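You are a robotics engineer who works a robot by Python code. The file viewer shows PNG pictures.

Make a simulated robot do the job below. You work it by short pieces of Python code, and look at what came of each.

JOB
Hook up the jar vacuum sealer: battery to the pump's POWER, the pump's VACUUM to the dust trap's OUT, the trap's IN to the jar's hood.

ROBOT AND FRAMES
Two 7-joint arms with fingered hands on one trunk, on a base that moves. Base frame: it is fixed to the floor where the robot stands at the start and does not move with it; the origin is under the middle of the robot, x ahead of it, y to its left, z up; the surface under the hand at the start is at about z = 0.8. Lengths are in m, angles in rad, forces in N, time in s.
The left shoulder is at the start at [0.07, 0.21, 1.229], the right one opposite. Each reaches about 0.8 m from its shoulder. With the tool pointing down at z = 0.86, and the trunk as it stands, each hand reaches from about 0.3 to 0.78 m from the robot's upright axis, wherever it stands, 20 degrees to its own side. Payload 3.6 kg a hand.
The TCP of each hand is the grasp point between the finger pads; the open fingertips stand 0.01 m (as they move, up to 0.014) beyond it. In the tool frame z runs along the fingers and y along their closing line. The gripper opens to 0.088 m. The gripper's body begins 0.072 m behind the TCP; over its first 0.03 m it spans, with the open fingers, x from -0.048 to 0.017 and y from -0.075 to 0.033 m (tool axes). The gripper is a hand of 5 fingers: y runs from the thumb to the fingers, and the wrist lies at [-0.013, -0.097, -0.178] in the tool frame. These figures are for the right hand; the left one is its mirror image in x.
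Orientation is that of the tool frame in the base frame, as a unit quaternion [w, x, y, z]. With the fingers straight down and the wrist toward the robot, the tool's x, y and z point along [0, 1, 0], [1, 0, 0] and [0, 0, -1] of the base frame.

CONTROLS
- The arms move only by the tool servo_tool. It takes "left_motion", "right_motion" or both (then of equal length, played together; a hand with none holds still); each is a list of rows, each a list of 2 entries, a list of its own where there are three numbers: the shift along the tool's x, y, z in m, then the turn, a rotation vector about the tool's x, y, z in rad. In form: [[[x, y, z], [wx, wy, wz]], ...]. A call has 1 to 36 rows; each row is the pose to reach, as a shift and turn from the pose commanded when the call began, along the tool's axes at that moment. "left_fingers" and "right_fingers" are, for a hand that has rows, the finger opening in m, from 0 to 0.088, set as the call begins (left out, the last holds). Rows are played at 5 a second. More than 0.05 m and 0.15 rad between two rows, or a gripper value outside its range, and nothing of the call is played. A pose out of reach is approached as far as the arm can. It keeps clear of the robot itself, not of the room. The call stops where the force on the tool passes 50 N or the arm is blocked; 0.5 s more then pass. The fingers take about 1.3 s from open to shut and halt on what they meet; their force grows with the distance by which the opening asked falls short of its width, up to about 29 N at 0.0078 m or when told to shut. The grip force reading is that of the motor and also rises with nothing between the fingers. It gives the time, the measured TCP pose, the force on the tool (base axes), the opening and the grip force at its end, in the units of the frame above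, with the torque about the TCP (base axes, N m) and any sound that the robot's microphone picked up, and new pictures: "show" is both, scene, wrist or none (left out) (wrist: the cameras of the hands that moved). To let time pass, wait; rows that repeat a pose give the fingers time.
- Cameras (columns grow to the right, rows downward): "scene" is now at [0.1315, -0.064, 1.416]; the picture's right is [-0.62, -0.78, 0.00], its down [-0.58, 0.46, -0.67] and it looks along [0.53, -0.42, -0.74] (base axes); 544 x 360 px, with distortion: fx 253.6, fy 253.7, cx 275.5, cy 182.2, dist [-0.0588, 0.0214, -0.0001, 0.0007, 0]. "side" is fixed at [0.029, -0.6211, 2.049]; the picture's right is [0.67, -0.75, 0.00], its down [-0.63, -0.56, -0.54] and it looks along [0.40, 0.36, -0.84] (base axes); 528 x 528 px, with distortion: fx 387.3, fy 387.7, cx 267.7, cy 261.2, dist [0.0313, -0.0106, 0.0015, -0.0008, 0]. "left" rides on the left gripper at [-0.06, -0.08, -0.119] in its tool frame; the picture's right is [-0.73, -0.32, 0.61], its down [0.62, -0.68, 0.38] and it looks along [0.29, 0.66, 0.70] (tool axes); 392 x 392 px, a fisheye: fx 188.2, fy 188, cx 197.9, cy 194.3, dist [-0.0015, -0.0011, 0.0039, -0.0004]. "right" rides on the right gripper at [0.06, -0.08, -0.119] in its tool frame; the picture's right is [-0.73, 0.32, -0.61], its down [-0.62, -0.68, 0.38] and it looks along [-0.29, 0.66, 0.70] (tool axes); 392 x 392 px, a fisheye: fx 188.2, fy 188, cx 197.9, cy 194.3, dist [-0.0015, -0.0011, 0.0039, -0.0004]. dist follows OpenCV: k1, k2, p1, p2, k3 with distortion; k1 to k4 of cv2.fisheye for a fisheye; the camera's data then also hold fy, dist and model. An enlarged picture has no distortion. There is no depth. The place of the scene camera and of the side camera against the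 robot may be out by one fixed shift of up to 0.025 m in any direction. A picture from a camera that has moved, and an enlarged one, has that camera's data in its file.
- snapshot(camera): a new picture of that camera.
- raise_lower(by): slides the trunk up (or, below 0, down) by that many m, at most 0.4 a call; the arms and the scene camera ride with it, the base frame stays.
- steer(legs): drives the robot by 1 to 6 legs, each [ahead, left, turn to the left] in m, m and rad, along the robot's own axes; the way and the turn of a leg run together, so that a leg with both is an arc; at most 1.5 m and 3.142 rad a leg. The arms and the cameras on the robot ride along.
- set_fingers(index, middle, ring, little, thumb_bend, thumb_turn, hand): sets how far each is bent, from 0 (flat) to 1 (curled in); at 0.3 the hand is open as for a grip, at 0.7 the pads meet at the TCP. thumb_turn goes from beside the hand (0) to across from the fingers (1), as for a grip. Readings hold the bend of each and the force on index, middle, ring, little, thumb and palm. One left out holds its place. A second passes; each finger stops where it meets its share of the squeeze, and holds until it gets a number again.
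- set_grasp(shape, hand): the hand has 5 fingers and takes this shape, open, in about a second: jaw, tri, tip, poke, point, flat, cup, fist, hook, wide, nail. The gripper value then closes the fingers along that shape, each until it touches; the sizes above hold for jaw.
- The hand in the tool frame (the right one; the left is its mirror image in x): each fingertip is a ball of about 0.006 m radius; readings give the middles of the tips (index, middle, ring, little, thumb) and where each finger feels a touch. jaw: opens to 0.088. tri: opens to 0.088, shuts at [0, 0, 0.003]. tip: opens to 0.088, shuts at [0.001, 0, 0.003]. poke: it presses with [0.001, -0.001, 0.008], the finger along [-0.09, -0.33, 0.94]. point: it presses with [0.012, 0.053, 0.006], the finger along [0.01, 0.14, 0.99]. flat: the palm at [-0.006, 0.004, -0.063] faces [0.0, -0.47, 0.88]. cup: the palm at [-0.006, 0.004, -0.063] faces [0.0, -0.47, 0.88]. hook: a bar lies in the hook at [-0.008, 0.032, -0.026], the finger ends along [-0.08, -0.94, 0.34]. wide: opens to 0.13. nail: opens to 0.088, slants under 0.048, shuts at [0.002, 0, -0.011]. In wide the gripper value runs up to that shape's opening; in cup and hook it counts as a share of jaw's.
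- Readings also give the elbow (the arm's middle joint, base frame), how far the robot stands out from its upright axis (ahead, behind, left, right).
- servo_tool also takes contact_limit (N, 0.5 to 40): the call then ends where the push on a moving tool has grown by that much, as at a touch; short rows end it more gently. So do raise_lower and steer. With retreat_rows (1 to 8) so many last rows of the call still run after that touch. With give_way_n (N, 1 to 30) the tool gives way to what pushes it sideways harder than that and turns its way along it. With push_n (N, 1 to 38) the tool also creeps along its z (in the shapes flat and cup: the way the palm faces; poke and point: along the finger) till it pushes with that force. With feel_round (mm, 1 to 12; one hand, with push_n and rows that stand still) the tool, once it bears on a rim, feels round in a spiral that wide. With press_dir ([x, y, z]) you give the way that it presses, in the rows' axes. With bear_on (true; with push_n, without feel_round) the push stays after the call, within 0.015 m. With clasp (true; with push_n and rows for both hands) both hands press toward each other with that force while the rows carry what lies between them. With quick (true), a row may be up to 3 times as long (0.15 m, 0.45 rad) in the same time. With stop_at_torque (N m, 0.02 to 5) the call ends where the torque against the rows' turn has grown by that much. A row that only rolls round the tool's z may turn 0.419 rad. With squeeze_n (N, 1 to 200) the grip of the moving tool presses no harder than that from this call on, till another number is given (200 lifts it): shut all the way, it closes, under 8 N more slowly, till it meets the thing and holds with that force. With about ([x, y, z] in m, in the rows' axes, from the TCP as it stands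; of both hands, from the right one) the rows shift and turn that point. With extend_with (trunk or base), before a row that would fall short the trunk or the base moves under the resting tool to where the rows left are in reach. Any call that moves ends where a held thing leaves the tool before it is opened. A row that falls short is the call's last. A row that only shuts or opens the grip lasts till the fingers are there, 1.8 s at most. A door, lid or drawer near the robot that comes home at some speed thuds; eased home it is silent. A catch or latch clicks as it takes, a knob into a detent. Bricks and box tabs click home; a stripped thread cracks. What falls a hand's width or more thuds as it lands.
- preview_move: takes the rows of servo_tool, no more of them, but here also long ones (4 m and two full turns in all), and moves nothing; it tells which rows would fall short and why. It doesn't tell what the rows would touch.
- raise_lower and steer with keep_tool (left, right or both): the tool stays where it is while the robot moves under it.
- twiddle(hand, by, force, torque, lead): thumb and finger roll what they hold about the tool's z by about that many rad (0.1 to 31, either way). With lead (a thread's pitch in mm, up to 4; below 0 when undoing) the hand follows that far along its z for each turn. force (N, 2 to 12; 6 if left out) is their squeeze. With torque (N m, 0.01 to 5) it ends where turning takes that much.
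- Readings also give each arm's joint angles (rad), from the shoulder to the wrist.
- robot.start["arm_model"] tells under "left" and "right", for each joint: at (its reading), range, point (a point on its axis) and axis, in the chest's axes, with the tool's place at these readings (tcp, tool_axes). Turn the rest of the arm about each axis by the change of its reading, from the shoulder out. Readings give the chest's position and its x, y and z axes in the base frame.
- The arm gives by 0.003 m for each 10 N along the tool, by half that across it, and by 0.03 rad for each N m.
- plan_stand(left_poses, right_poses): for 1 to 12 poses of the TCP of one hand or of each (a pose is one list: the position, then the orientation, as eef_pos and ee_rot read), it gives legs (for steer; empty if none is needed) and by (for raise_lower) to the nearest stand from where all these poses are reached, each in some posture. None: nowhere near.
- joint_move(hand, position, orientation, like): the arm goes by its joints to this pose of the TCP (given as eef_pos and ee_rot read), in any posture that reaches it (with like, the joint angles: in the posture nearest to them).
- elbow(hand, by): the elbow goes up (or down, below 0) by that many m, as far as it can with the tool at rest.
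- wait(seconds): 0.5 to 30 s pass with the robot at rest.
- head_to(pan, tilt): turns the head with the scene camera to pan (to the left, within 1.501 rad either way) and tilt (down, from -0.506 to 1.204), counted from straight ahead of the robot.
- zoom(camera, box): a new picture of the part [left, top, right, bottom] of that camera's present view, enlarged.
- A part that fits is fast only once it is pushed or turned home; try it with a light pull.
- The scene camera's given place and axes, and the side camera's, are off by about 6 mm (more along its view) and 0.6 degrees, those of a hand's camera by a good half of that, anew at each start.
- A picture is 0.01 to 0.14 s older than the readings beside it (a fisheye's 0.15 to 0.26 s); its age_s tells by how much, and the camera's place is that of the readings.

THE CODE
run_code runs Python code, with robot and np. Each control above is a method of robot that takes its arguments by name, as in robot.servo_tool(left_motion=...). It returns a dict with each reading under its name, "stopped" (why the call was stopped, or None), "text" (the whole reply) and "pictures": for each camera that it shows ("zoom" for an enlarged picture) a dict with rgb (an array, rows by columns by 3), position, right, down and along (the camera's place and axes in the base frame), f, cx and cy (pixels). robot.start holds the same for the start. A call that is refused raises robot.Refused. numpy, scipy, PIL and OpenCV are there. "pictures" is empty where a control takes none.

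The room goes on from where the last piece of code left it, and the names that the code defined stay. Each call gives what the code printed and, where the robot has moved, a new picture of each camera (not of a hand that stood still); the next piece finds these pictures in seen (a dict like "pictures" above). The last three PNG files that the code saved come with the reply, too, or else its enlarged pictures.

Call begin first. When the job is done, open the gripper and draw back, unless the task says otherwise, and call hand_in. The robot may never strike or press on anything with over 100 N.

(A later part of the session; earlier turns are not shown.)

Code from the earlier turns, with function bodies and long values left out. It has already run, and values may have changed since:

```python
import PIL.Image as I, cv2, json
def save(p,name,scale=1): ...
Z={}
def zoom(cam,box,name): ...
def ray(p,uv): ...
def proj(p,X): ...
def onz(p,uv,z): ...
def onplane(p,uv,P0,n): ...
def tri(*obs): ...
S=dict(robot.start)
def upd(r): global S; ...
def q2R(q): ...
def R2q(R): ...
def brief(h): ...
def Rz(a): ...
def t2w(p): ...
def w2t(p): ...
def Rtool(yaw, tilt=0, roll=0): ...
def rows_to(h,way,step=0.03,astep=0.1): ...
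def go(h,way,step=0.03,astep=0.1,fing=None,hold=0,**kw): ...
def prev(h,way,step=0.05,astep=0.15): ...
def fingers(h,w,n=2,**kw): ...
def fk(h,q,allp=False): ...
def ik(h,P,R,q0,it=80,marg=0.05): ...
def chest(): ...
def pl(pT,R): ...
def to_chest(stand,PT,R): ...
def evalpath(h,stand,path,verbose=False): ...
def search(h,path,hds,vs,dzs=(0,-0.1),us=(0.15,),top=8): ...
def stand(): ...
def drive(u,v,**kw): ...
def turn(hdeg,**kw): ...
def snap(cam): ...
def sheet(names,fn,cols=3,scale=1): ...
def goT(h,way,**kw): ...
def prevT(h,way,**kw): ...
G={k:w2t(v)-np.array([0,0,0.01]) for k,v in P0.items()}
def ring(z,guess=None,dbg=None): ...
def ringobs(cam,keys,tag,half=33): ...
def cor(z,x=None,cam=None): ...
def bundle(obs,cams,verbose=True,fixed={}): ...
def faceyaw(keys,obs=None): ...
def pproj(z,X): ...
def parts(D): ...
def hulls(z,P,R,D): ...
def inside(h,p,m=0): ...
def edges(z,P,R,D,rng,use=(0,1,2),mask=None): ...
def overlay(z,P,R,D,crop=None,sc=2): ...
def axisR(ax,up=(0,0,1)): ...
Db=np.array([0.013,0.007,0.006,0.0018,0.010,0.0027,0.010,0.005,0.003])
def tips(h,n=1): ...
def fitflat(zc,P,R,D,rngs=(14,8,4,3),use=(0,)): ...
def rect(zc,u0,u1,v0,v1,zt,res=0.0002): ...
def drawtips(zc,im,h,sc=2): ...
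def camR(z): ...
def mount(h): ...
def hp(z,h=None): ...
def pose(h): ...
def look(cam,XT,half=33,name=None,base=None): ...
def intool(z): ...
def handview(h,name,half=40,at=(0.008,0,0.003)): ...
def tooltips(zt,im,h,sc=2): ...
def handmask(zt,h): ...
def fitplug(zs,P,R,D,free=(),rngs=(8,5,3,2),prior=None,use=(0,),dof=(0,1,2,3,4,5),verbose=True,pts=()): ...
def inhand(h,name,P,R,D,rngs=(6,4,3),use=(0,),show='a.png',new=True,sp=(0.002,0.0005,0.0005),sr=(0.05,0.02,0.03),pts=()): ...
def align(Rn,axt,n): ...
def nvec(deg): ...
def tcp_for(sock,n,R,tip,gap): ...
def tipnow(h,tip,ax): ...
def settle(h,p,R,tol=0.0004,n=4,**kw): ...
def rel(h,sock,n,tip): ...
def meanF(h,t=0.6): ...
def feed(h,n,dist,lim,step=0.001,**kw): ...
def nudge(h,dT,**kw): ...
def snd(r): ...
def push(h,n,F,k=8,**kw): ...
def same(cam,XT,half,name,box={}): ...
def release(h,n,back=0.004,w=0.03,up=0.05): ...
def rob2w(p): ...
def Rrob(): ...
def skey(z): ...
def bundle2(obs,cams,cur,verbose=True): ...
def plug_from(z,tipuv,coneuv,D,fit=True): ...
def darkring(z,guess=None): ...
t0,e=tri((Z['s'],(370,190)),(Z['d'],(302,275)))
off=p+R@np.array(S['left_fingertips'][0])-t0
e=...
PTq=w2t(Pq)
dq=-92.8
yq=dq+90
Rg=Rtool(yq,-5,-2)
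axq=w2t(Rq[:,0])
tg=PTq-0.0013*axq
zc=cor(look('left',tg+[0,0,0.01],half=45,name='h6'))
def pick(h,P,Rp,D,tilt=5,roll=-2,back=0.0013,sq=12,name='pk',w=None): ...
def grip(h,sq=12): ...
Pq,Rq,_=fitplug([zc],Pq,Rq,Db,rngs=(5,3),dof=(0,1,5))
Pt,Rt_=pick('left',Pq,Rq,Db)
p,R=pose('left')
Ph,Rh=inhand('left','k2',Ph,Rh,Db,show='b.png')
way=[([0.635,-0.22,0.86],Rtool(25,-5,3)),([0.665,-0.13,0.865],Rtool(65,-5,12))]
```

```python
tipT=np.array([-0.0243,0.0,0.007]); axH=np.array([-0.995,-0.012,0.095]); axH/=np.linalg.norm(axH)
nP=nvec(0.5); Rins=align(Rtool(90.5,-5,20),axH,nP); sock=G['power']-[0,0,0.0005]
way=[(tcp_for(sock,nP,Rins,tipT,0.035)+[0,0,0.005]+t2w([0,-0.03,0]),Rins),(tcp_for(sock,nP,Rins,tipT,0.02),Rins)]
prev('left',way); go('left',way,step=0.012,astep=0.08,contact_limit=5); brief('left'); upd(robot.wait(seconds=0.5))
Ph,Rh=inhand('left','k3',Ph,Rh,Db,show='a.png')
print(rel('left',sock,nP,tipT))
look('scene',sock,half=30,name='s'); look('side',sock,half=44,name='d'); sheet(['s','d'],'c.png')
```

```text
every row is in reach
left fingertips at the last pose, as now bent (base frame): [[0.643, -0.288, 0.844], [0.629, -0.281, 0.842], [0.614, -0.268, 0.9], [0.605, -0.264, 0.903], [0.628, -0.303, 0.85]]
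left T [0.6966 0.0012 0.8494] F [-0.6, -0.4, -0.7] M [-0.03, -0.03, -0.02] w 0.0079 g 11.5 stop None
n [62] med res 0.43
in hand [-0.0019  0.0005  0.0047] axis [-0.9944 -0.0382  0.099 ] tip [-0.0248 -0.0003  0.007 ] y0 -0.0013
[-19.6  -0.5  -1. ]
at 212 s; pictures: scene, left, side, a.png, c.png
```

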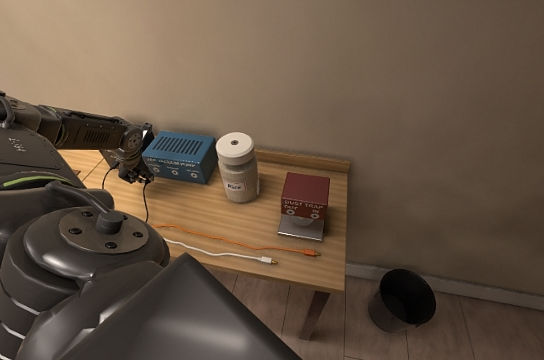

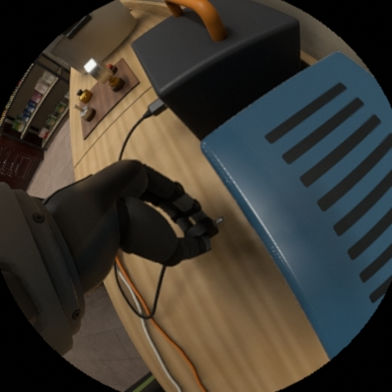

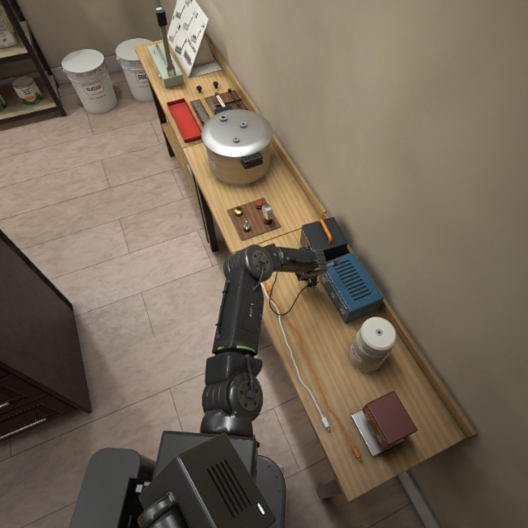

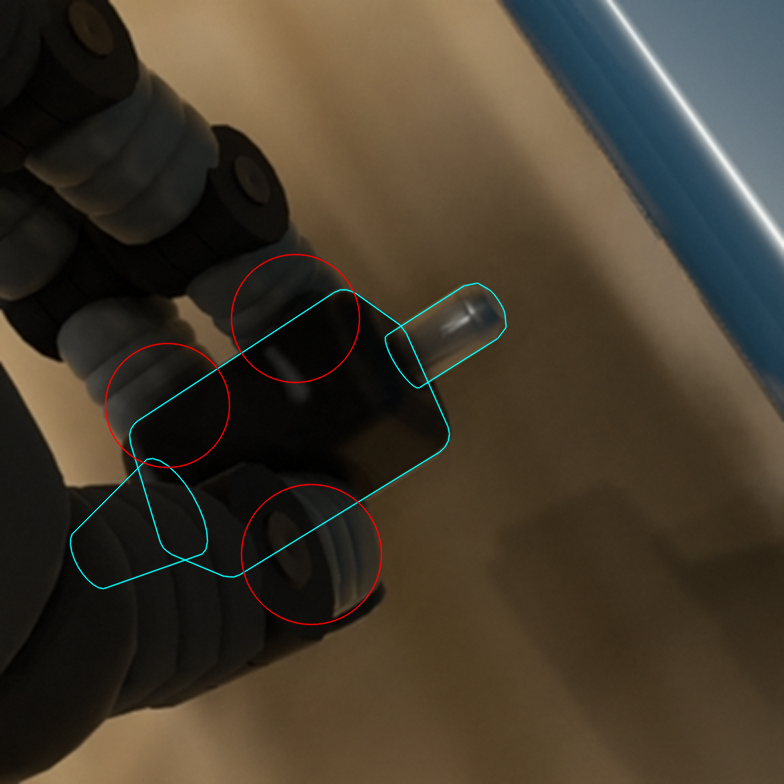

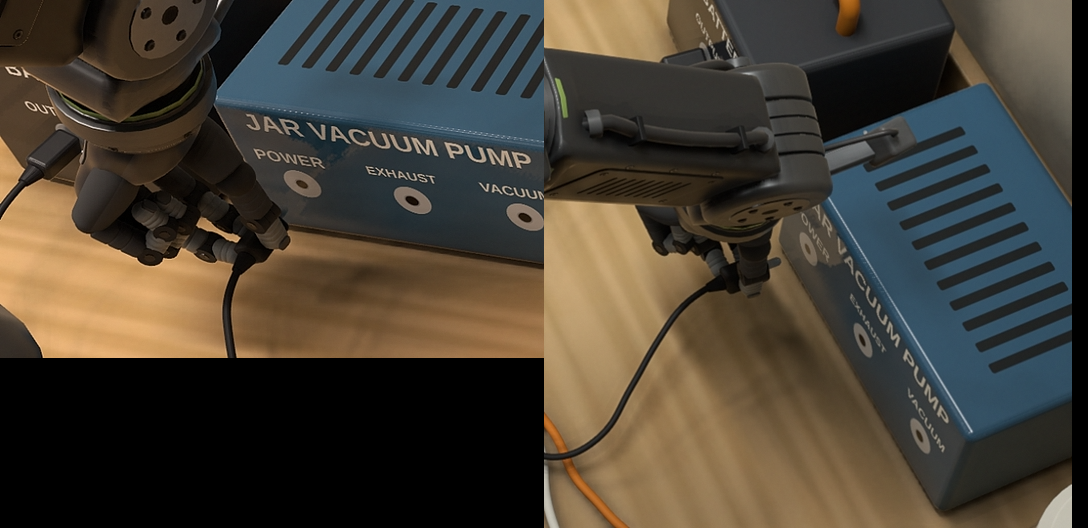

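```python
tipT=np.array([-0.0244,0.0,0.0069])
print(settle('left',tcp_for(sock,nP,Rins,tipT,0.004),Rins,tol=0.0008,n=3,contact_limit=3)); print(rel('left',sock,nP,tipT),meanF('left'))
look('side',sock,half=44,name='d0');look('scene',sock,half=30,name='s0')
r=feed('left',nP,0.010,2.5); print(r['stopped'],rel('left',sock,nP,tipT),meanF('left'),snd(r))
look('scene',sock,half=30,name='s'); look('side',sock,half=44,name='d'); sheet(['s0','d0','s','d'],'c.png',cols=2)
```

```text
[-0.0008 -0.001  -0.0002]
[-4.8 -1.1 -0.4] [ 0.2  0.2 -0. ]
stopped in row 7 (left hand): the force on the tool changed by as much as was asked; the commanded pose now lies on the row's line, as far along as the tool got [ 0.9 -0.3 -0.6] [-1.3  0.2 -0.5] []
at 218 s; pictures: scene, left, side, c.png
```

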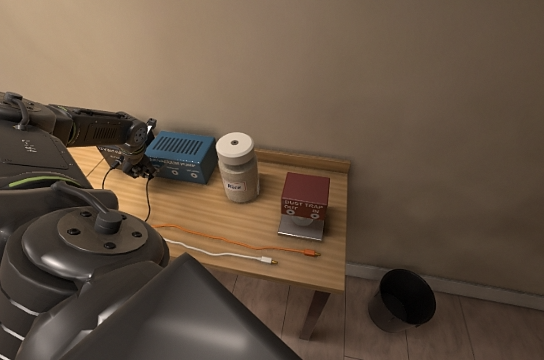

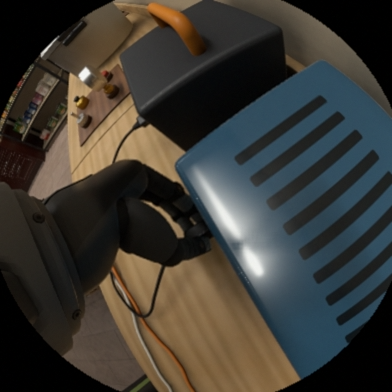

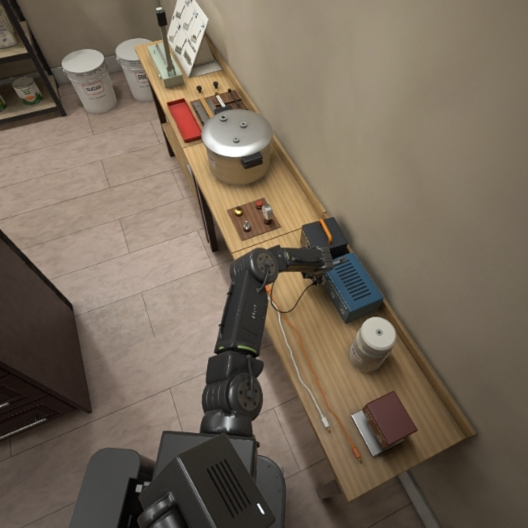

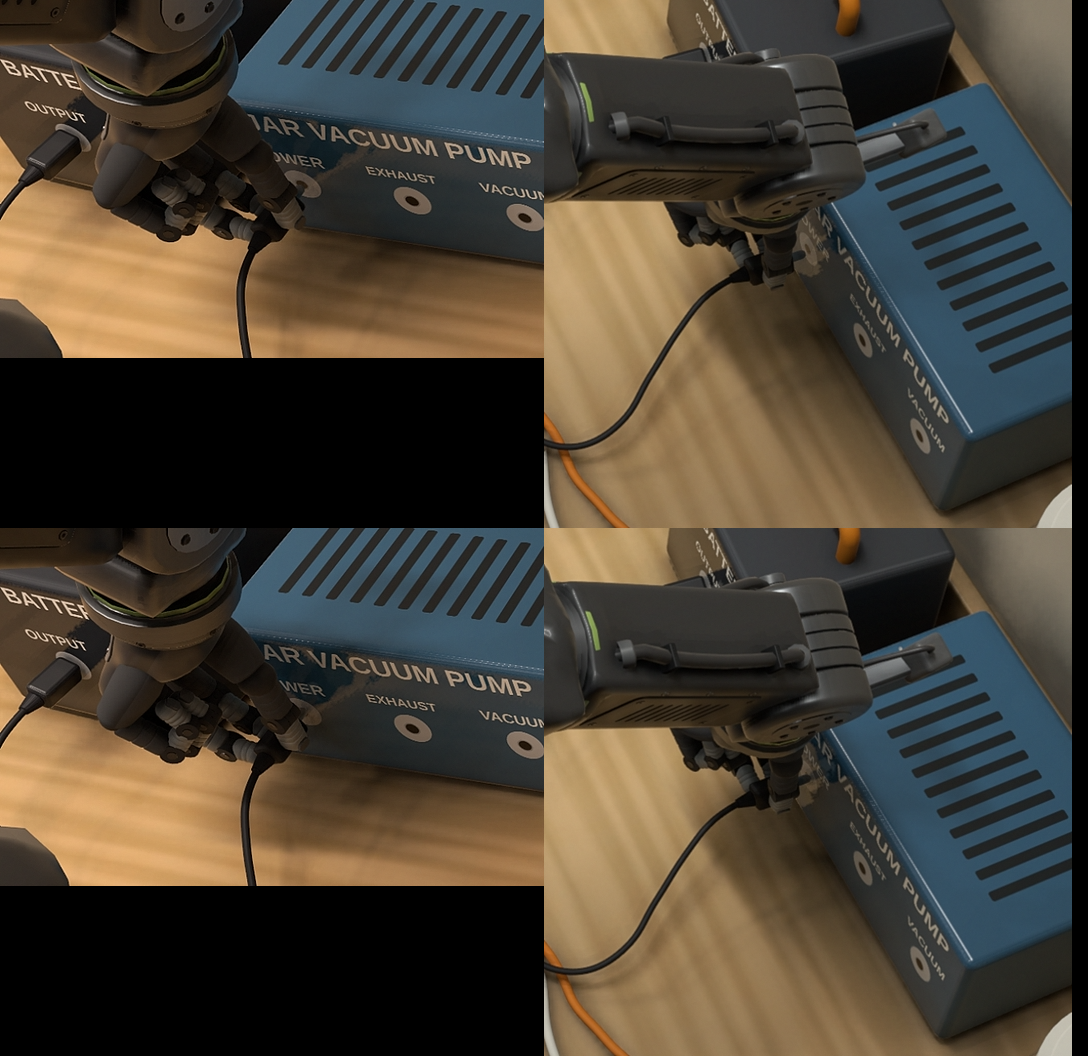

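```python
for F in (4,6):
    r=push('left',nP,F); print(F,r['stopped'],rel('left',sock,nP,tipT),snd(r),meanF('left'),S['left_finger forces'])
look('scene',sock,half=30,name='s'); look('side',sock,half=44,name='d'); sheet(['s','d'],'c.png',cols=2,scale=1.3)
```

```text
4 None [ 0.3 -0.1  0.5] [] [-3.4  0.5 -0.7] [8.0, 4.7, 0.0, 0.0, 12.2, 0.1]
6 None [ 0.6 -0.3  0.6] [] [-5.3  0.7 -0.8] [7.4, 4.7, 0.0, 0.1, 11.6, 0.1]
at 222 s; pictures: scene, side, c.png
```

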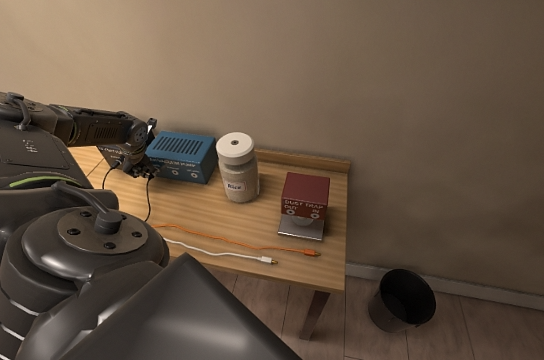

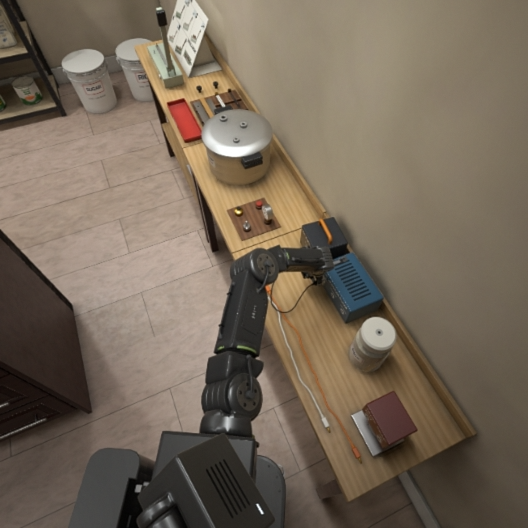

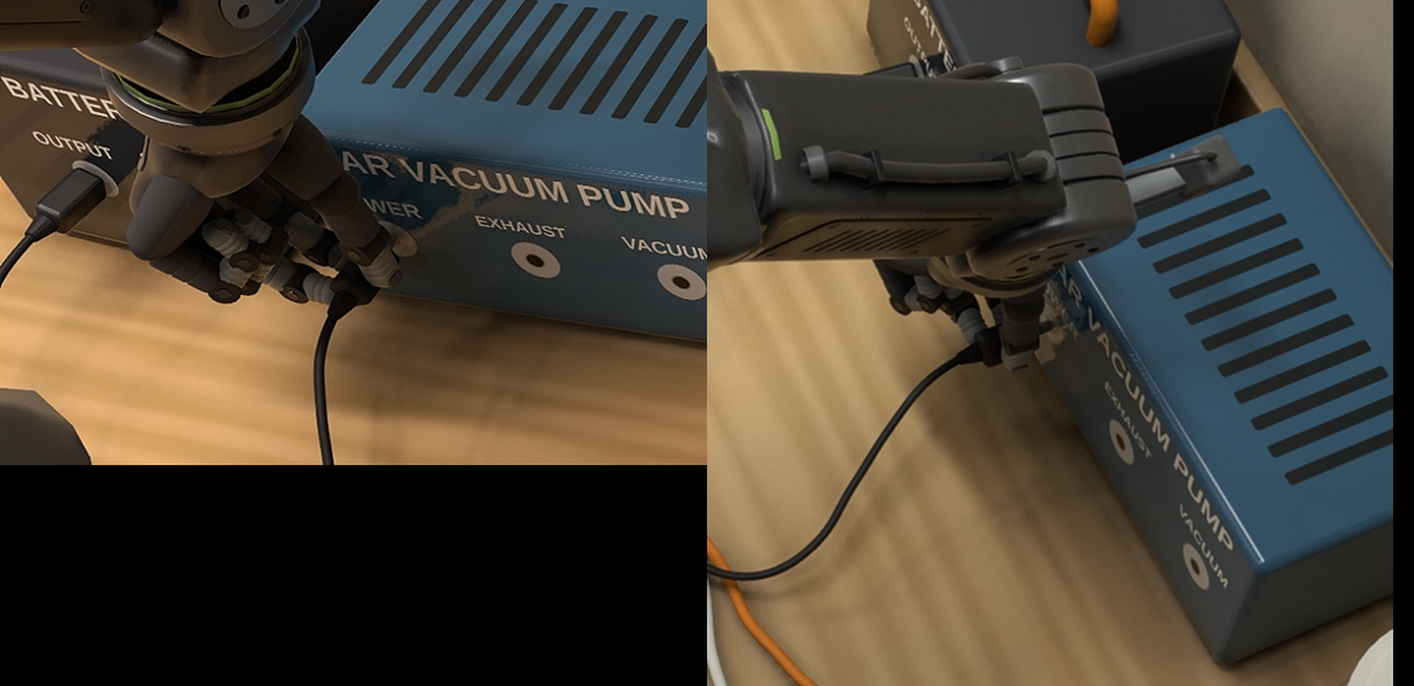

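```python
nudge('left',-0.0075*w2t(nP)); print(rel('left',sock,nP,tipT),meanF('left'))
def crop(z,c,h=40,sc=6,gain=1.6):
    im=np.asarray(z['rgb']).astype(float); x,y=int(c[0]),int(c[1]); im=im[max(0,y-h):y+h,max(0,x-h):x+h]
    return cv2.resize(np.clip(255*(im/255*gain)**0.85,0,255).astype(np.uint8),None,fx=sc,fy=sc,interpolation=cv2.INTER_CUBIC)
look('scene',sock,half=30,name='s1'); look('side',sock,half=44,name='d1')
sheet([crop(Z['s0'],(300,190)),crop(Z['s'],(300,190)),crop(Z['s1'],(300,190)),crop(Z['d0'],(258,252)),crop(Z['d'],(258,252)),crop(Z['d1'],(258,252))],'a.png')
```

```text
[-5.  -2.1  1. ] [ 0.1 -0.1 -0.2]
at 224 s; pictures: scene, left, side, a.png
```

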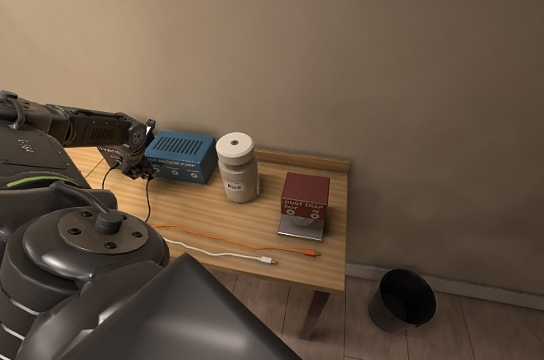

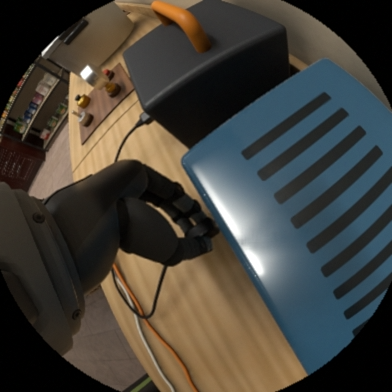

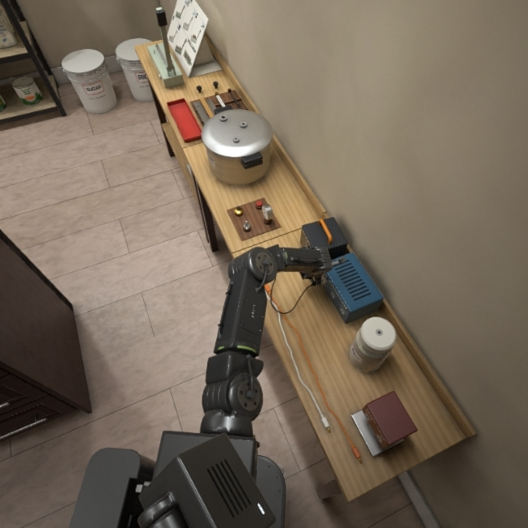

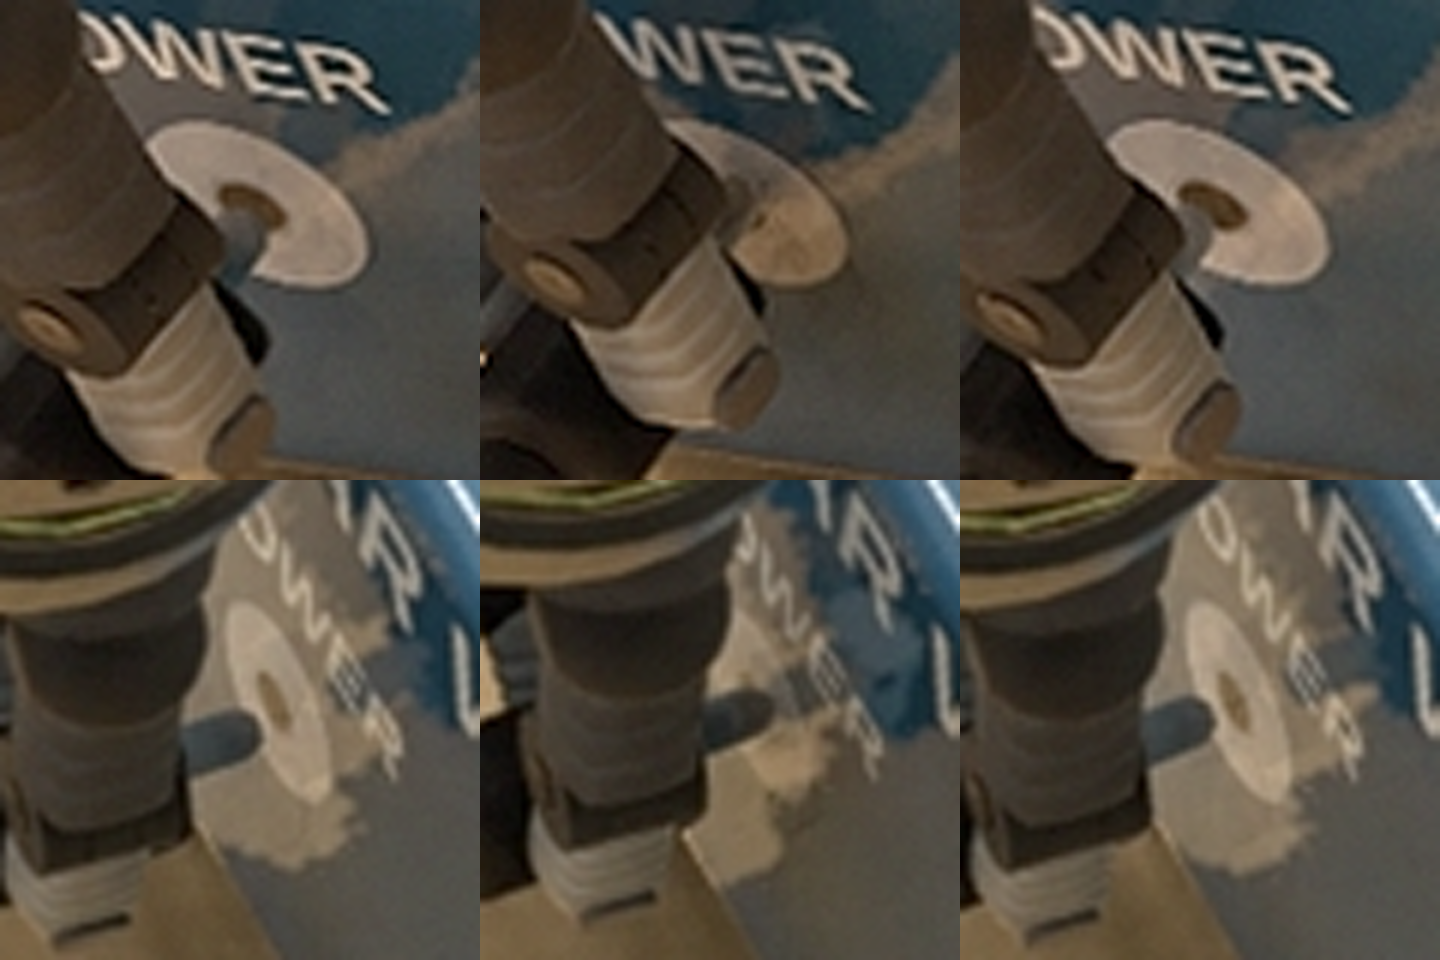

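```python
def uncrop(c,xy,h=40,sc=6): return np.array([int(c[0])-h,int(c[1])-h])+(np.array(xy)+0.5)/sc-0.5
def reloff(obs,sockT):
    # obs: (pic, uv_point, uv_hole): offset of point from hole, table frame
    A=[];b=[]
    for z,a,hh in obs:
        o,d=ray(z,hh); dist=(t2w(sockT)-o)@d; X0=o+d*dist
        J=np.array([(pproj(z,[X0+t2w(e)*1e-3])[0]-pproj(z,[X0])[0]) for e in np.eye(3)]).T
        A.append(J);b.append(np.array(a)-hh); print('px/mm',J.round(2).tolist())
    A=np.vstack(A);b=np.concatenate(b); x=np.linalg.lstsq(A,b,rcond=None)[0]; print('off mm',x.round(1),'res',(A@x-b).round(1),'sd per px',np.sqrt(np.diag(np.linalg.inv(A.T@A))).round(1)); return x
reloff([(Z['s1'],uncrop((300,190),(230,230)),uncrop((300,190),(253,204))),(Z['d1'],uncrop((258,252),(230,245)),uncrop((258,252),(273,223)))],sock)
reloff([(Z['s0'],uncrop((300,190),(238,234)),uncrop((300,190),(253,204))),(Z['d0'],uncrop((258,252),(236,256)),uncrop((258,252),(273,223)))],sock)
Ph,Rh=inhand('left','k4',Ph,Rh,Db,show='a.png')
```

```text
px/mm [[0.95, -1.66, -0.65], [-1.28, -0.28, -1.27]]
px/mm [[1.5, -0.78, 0.2], [-0.57, -1.34, -0.84]]
off mm [-6.1 -2.2  3.1] res [-0.3  0.1  0.4  0.2] sd per px [1.1 1.3 1.9]
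px/mm [[0.95, -1.66, -0.65], [-1.28, -0.28, -1.27]]
px/mm [[1.5, -0.78, 0.2], [-0.57, -1.34, -0.84]]
off mm [-6.3 -3.4  3.2] res [ 0. -0. -0. -0.] sd per px [1.1 1.3 1.9]
n [61] med res 0.54
in hand [-0.002   0.0001  0.005 ] axis [-0.9942 -0.0357  0.1012] tip [-0.0248 -0.0007  0.0073] y0 -0.0025
at 224 s; pictures: a.png
```

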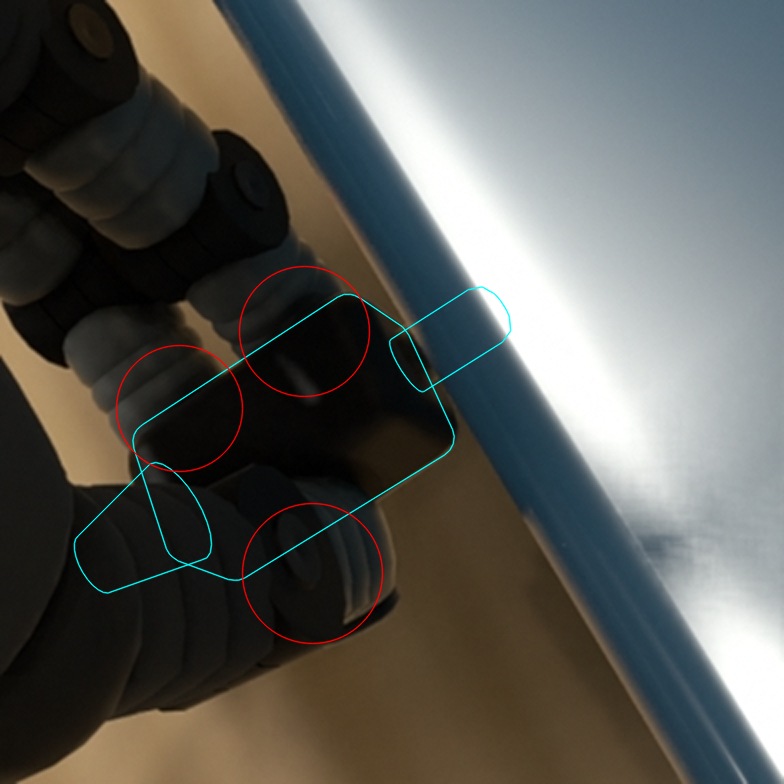

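```python
nudge('left',[0,0.0025,-0.003]); print(rel('left',sock,nP,tipT),meanF('left'))
look('scene',sock,half=30,name='s1'); look('side',sock,half=44,name='d1')
r=feed('left',nP,0.010,2.5); print(r['stopped'],rel('left',sock,nP,tipT),meanF('left'),snd(r))
look('scene',sock,half=30,name='s'); look('side',sock,half=44,name='d')
sheet([crop(Z['s1'],(300,190)),crop(Z['s'],(300,190)),crop(Z['d1'],(258,252)),crop(Z['d'],(258,252))],'a.png',cols=2)
```

```text
[-4.1  2.3 -3.5] [ 0.   0.3 -0.2]
stopped in row 10 (left hand): the force on the tool changed by as much as was asked; the commanded pose now lies on the row's line, as far along as the tool got [ 1.6  3.2 -1.8] [-1.1  0.5 -0.2] []
at 228 s; pictures: scene, left, side, a.png
```

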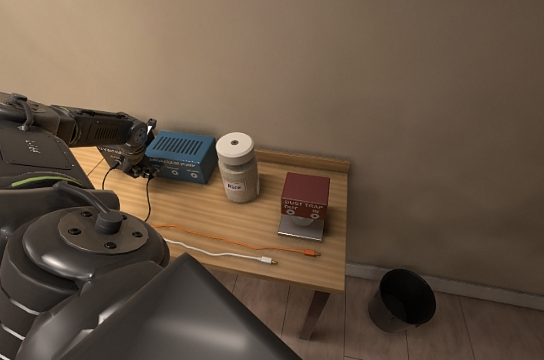

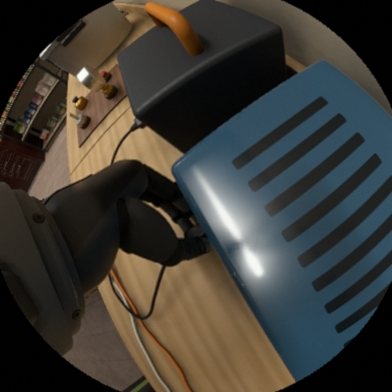

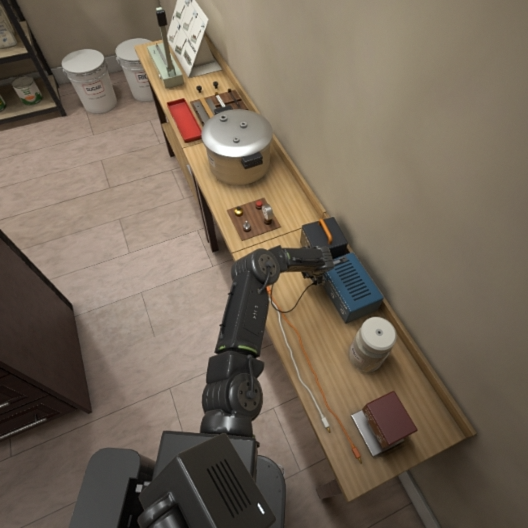

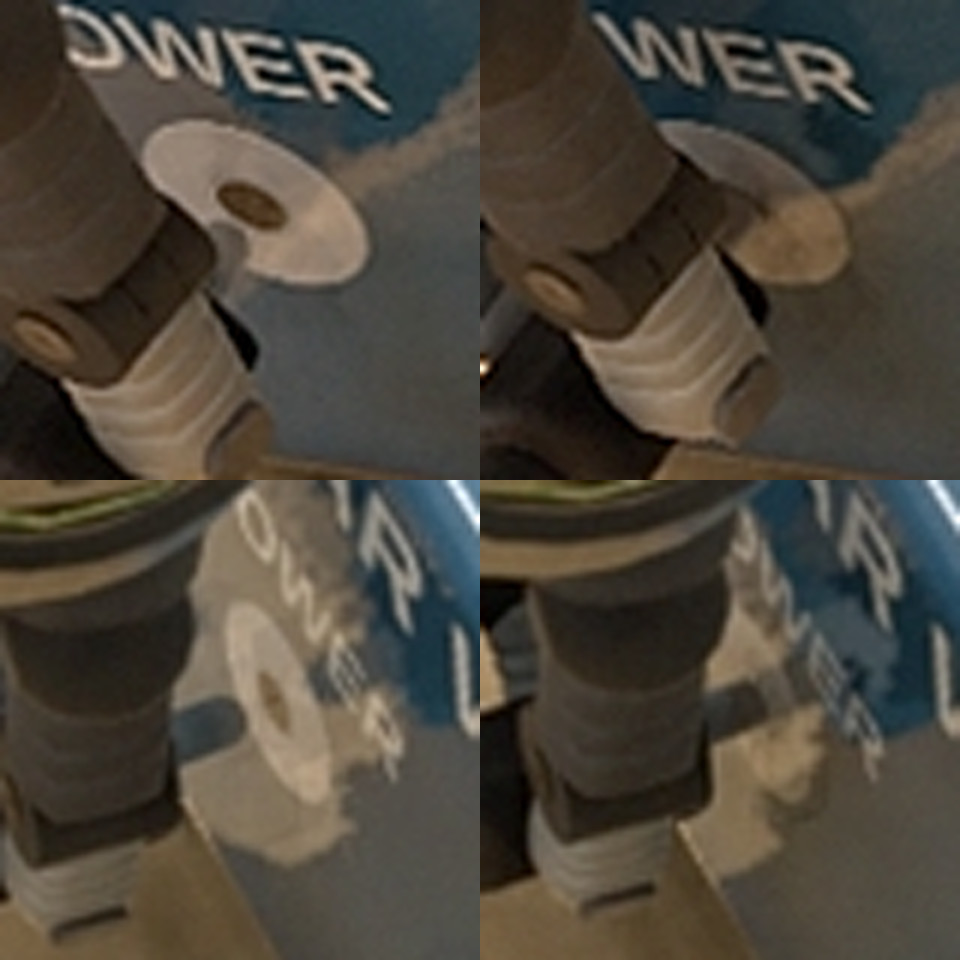

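```python
def seat(h,n,sock,tip,Fs=(5,8,11,13)):
    for F in Fs:
        r=push(h,n,F,k=10); s=snd(r); print(F,r['stopped'],rel(h,sock,n,tip),s,meanF(h),S[h+'_finger forces'])
        if any('snap' in x or 'click' in x for x in s): return True
    return False
seat('left',nP,sock,tipT,Fs=(5,7))
look('scene',sock,half=30,name='s'); look('side',sock,half=44,name='d')
sheet([crop(Z['s'],(300,190)),crop(Z['d'],(258,252))],'a.png',cols=2)
```

```text
5 None [ 3.1  1.9 -2.1] [] [-4.1  1.3 -0.5] [8.0, 5.1, 0.1, 0.0, 11.9, 0.0]
7 None [ 4.7  1.  -3.3] [] [-5.5  0.3 -0.5] [8.1, 5.3, 0.0, 0.0, 12.7, 0.0]
at 234 s; pictures: scene, side, a.png
```

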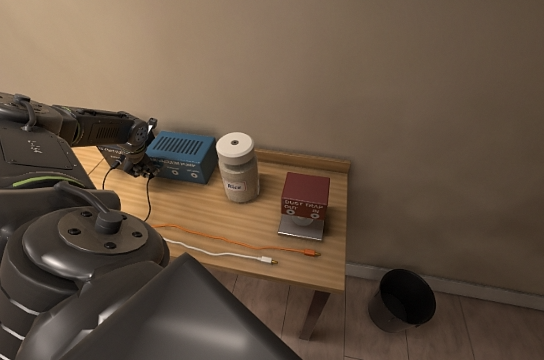

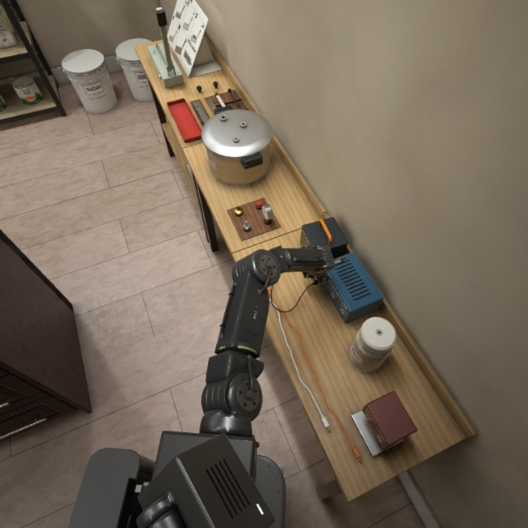

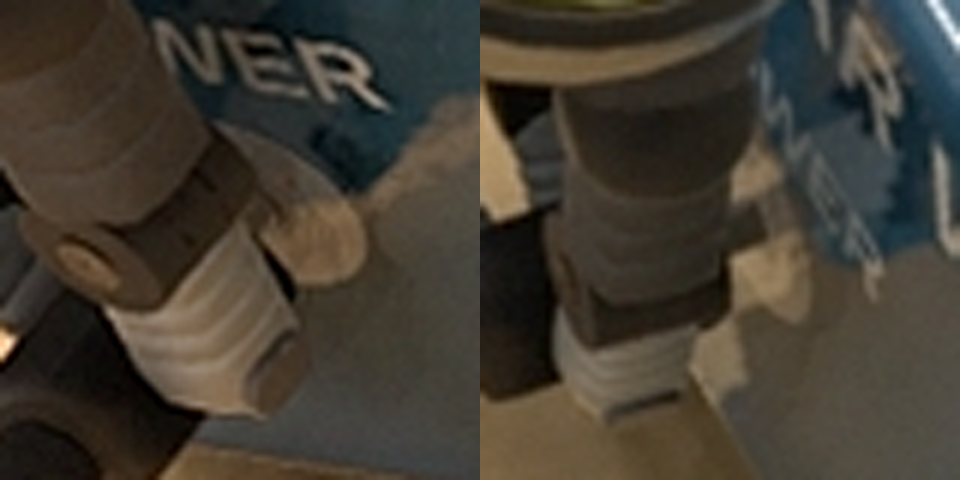

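```python
ok=seat('left',nP,sock,tipT,Fs=(10,12.5,14)); print(ok)
look('scene',sock,half=30,name='s'); look('side',sock,half=44,name='d'); sheet(['s','d'],'c.png',cols=2)
```

```text
10 None [ 7.2  1.8 -1.3] [] [-7.6 -0.4  0.2] [7.2, 5.2, 0.1, 0.0, 13.0, 0.1]
12.5 None [ 9.4  2.6 -1.1] ['heard: snap'] [-7.8  0.3 -0.6] [7.7, 4.5, 0.0, 0.1, 12.7, 0.0]
True
at 240 s; pictures: scene, left, side, c.png
```

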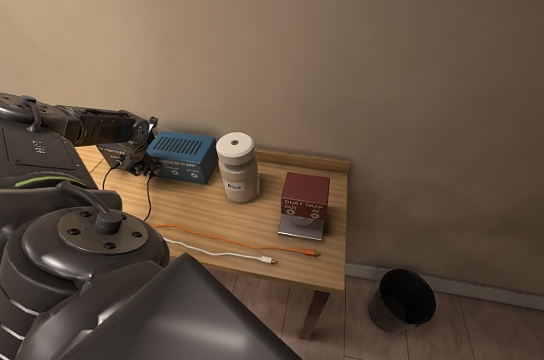

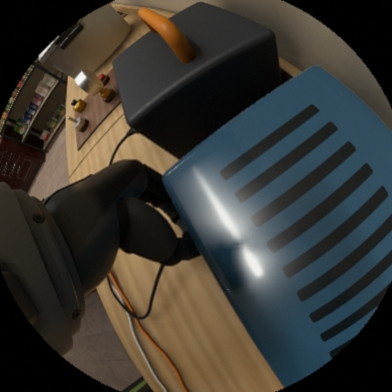

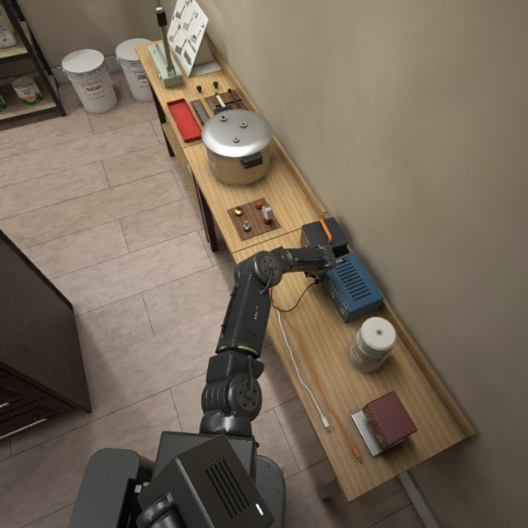

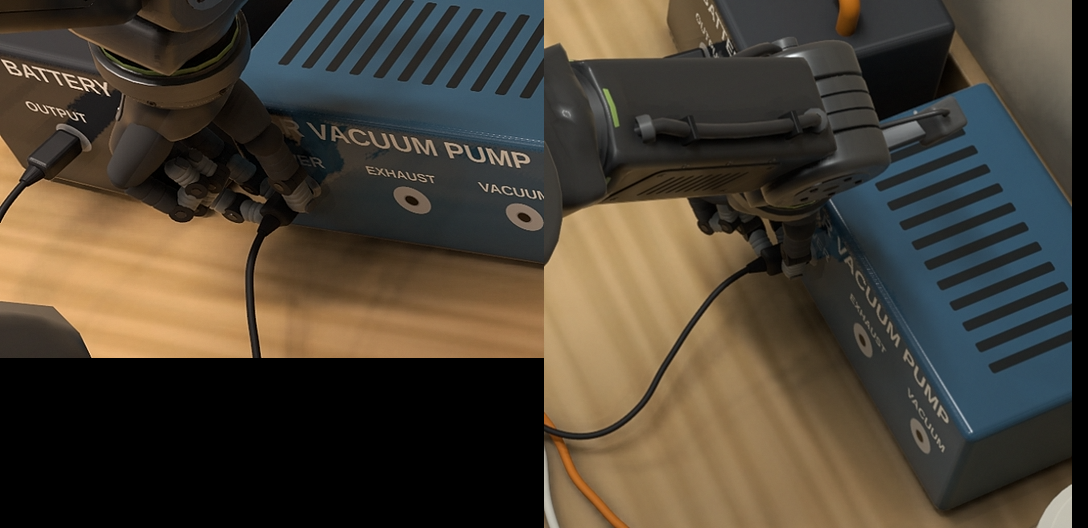

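```python
release('left',nP)
goT('left',[([0.63,0.02,0.93],Rtool(55,-5,10)),([0.61,0.10,0.93],Rtool(20,-5,5))],step=0.02); upd(robot.wait(seconds=0.6))
look('left',G['power']-[0.015,0,0],half=33,name='c1'); look('left',[0.56,0.0,0.81],half=70,name='c2')
goT('left',[([0.64,-0.08,0.97],Rtool(-10,-5,0))],step=0.02); upd(robot.wait(seconds=0.6))
sheet(['c1','c2'],'a.png',scale=1.5); save(snap('left'),'b.png',2.5)
```

```text
eased [-2.1  0.2 -0.3]
open [ 0.1  0.1 -0.3]
left T [0.6951 0.0201 0.895 ] F [0.4, -0.1, -0.1] M [-0.03, -0.02, -0.01] w 0.0311 g 0.1 stop None
left T [0.6097 0.1018 0.9299] F [-0.4, 0.0, 0.4] M [0.0, -0.01, -0.03] w 0.0311 g 0.0 stop None
left T [ 0.639  -0.0815  0.9705] F [-1.1, 0.6, -0.6] M [-0.01, -0.02, -0.01] w 0.0311 g 0.0 stop None
at 254 s; pictures: scene, left, side, a.png, b.png
```

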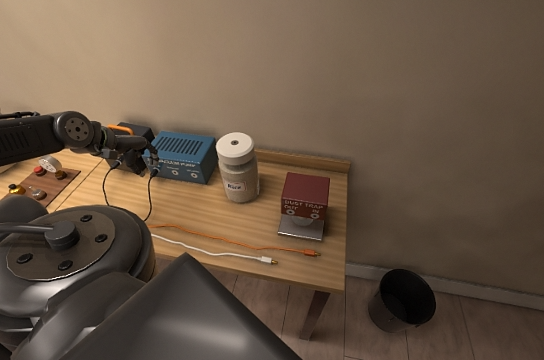

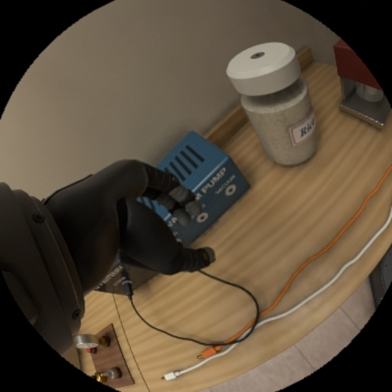

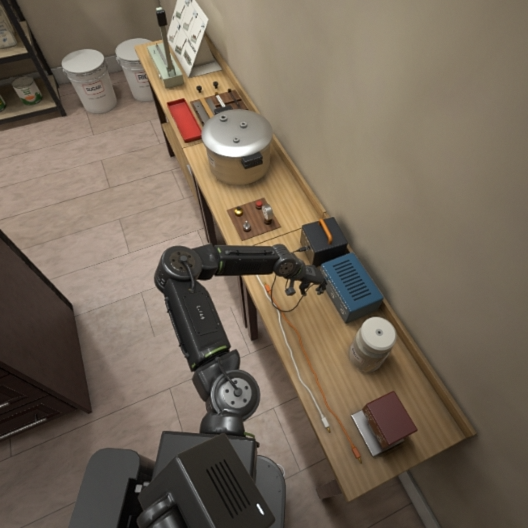

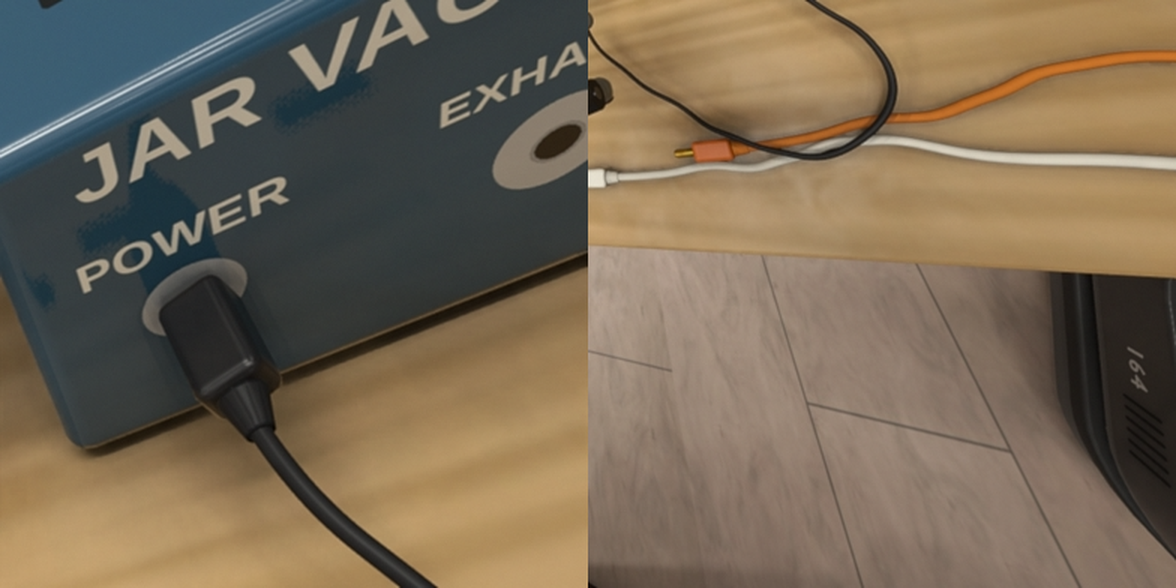

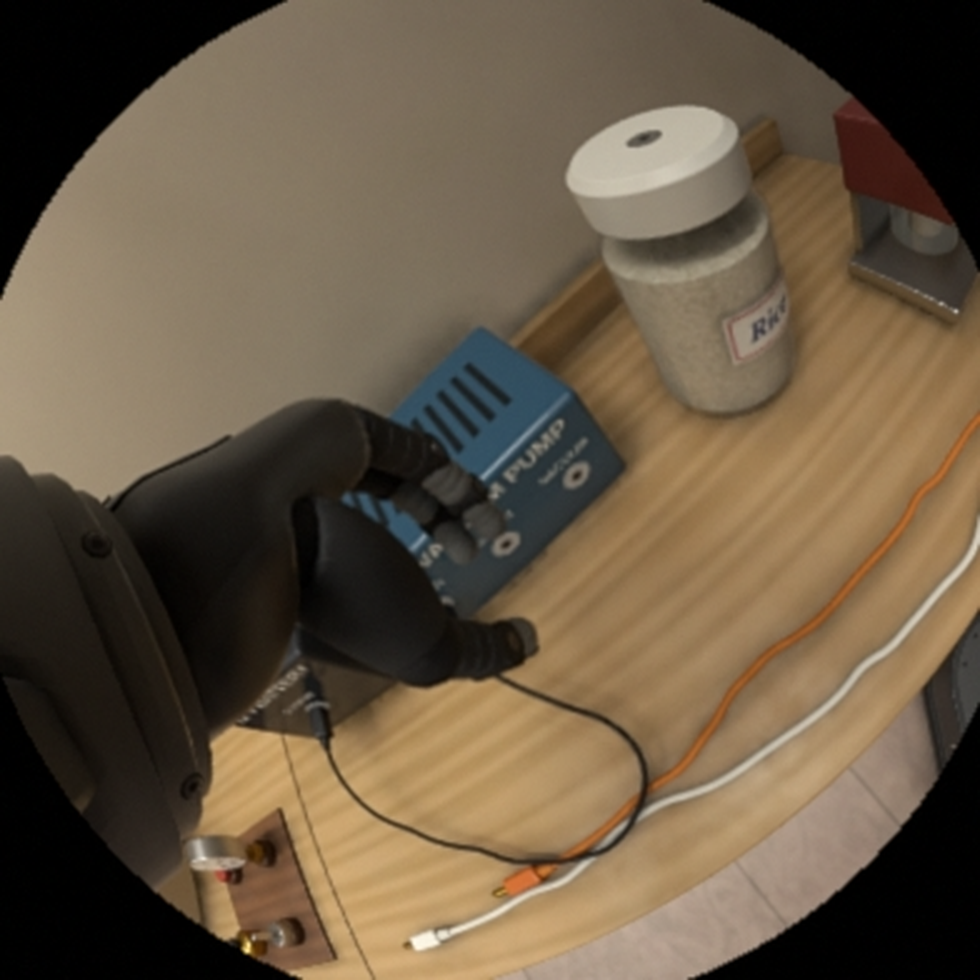

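```python
zc=cor(Z['c2'])
for uv in [(0,164),(200,175),(390,184)]: print('edge',w2t(onz(zc,uv,0.80)))
for nm,uv in [('orL',(84,101)),('blk',(150,104)),('blk',(204,60)),('wh',(200,93))]: print(nm,w2t(onz(zc,uv,0.806)))
path=[([0.535,-0.407,0.811],Rtool(0,-5,-2)),([0.52,-0.575,0.811],Rtool(0,-5,-2)),([0.585,-0.68,0.85],Rtool(0,-5,0)),([0.55,-0.55,0.9],Rtool(50,-5,5)),([0.56,-0.455,0.905],Rtool(90,-5,10)),([0.615,-0.455,0.905],Rtool(90,-5,10))]
search('left',path,(-10,-25,-40),(-0.8,-0.9,-1.0,-1.1),dzs=(0,0.06),us=(0.0,0.06,0.12),top=14)
```

```text
edge [0.4934 0.1874 0.8   ]
edge [ 0.4951 -0.0066  0.8   ]
edge [ 0.4966 -0.0988  0.8   ]
orL [0.5547 0.0671 0.806 ]
blk [0.5478 0.0075 0.806 ]
blk [ 0.5801 -0.048   0.806 ]
wh [ 0.5538 -0.0328  0.806 ]
0.24 (0.06, -1.0, -10, 0.06) (array([ 0.3 ,  1.19, -1.05,  0.62, -0.18,  0.57,  1.73]), array([ 0.73,  1.21, -1.03,  1.08,  0.93, -1.18,  1.78]))
0.2 (0.12, -1.0, -10, 0.06) (array([-0.15,  1.34, -0.77,  0.91,  0.14,  0.47,  1.47]), array([ 0.12,  1.33, -0.46,  1.38,  0.87, -1.21,  1.87]))
0.18 (0.06, -1.0, -25, 0) (array([ 0.53,  1.55, -2.12,  0.88,  1.1 ,  0.75,  1.18]), array([-0.46,  1.93, -0.66,  1.32,  1.72, -0.62,  1.9 ]))
0.16 (0.0, -0.9, -25, 0) (array([ 0.85,  1.66, -1.99,  1.26,  0.88,  0.28,  1.11]), array([ 0.88,  1.52, -1.29,  1.35,  1.12, -1.25,  2.03]))
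0.15 (0.0, -1.0, -25, 0) (array([-0.22,  1.36, -0.81,  0.55,  0.23,  0.7 ,  1.67]), array([-0.96,  1.84,  0.01,  0.99,  1.75, -0.81,  1.71]))
0.15 (0.12, -1.0, -25, 0) (array([ 0.58,  1.62, -2.29,  1.06,  1.29,  0.83,  0.96]), array([-0.6 ,  2.14, -0.91,  1.56,  1.86, -0.26,  2.02]))
0.14 (0.0, -0.9, -10, 0.06) (array([ 0.63,  1.24, -1.45,  1.  , -0.31,  0.2 ,  2.02]), array([ 1.13,  1.01, -1.53,  1.04,  1.03, -1.23,  1.98]))
0.14 (0.0, -0.9, -25, 0.06) (array([-0.6 ,  1.32, -0.3 ,  1.04,  0.17,  0.26,  1.57]), array([ 0.15,  1.31, -0.45,  1.23,  0.9 , -1.27,  1.96]))
0.13 (0.0, -0.8, -40, 0) (array([ 1.56,  2.15, -2.44,  1.59,  0.23, -0.02,  1.49]), array([ 0.63,  1.82, -1.32,  1.65,  1.26, -1.11,  2.35]))
0.13 (0.06, -0.9, -25, 0) (array([ 1.43,  1.89, -2.42,  1.44,  0.56,  0.18,  1.19]), array([ 0.71,  1.71, -1.26,  1.63,  1.14, -1.17,  2.19]))
0.13 (0.06, -1.0, -40, 0) (array([ 2.1 ,  2.26, -2.42,  0.55, -0.57,  0.85,  1.77]), array([ 0.53,  1.94, -1.73,  1.28,  1.78, -0.56,  1.76]))
0.12 (0.0, -0.8, -40, 0.06) (array([-0.9 ,  0.6 ,  0.74,  1.4 ,  1.33, -0.47, -0.27]), array([ 1.07,  0.23,  1.81,  1.54, -1.22, -0.99,  0.48]))
0.12 (0.06, -0.8, -40, 0) (array([ 1.55,  2.34, -2.44,  1.73,  0.11, -0.04,  1.47]), array([ 0.7 ,  1.96, -1.48,  1.89,  1.17, -1.06,  2.51]))
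0.1 (0.06, -1.0, -10, 0) (array([ 0.2 ,  1.43, -1.01,  0.95, -0.17,  0.46,  1.83]), array([ 0.74,  1.29, -0.92,  1.22,  0.94, -1.32,  1.75]))
at 254 s; pictures: none, as the robot has not moved
```

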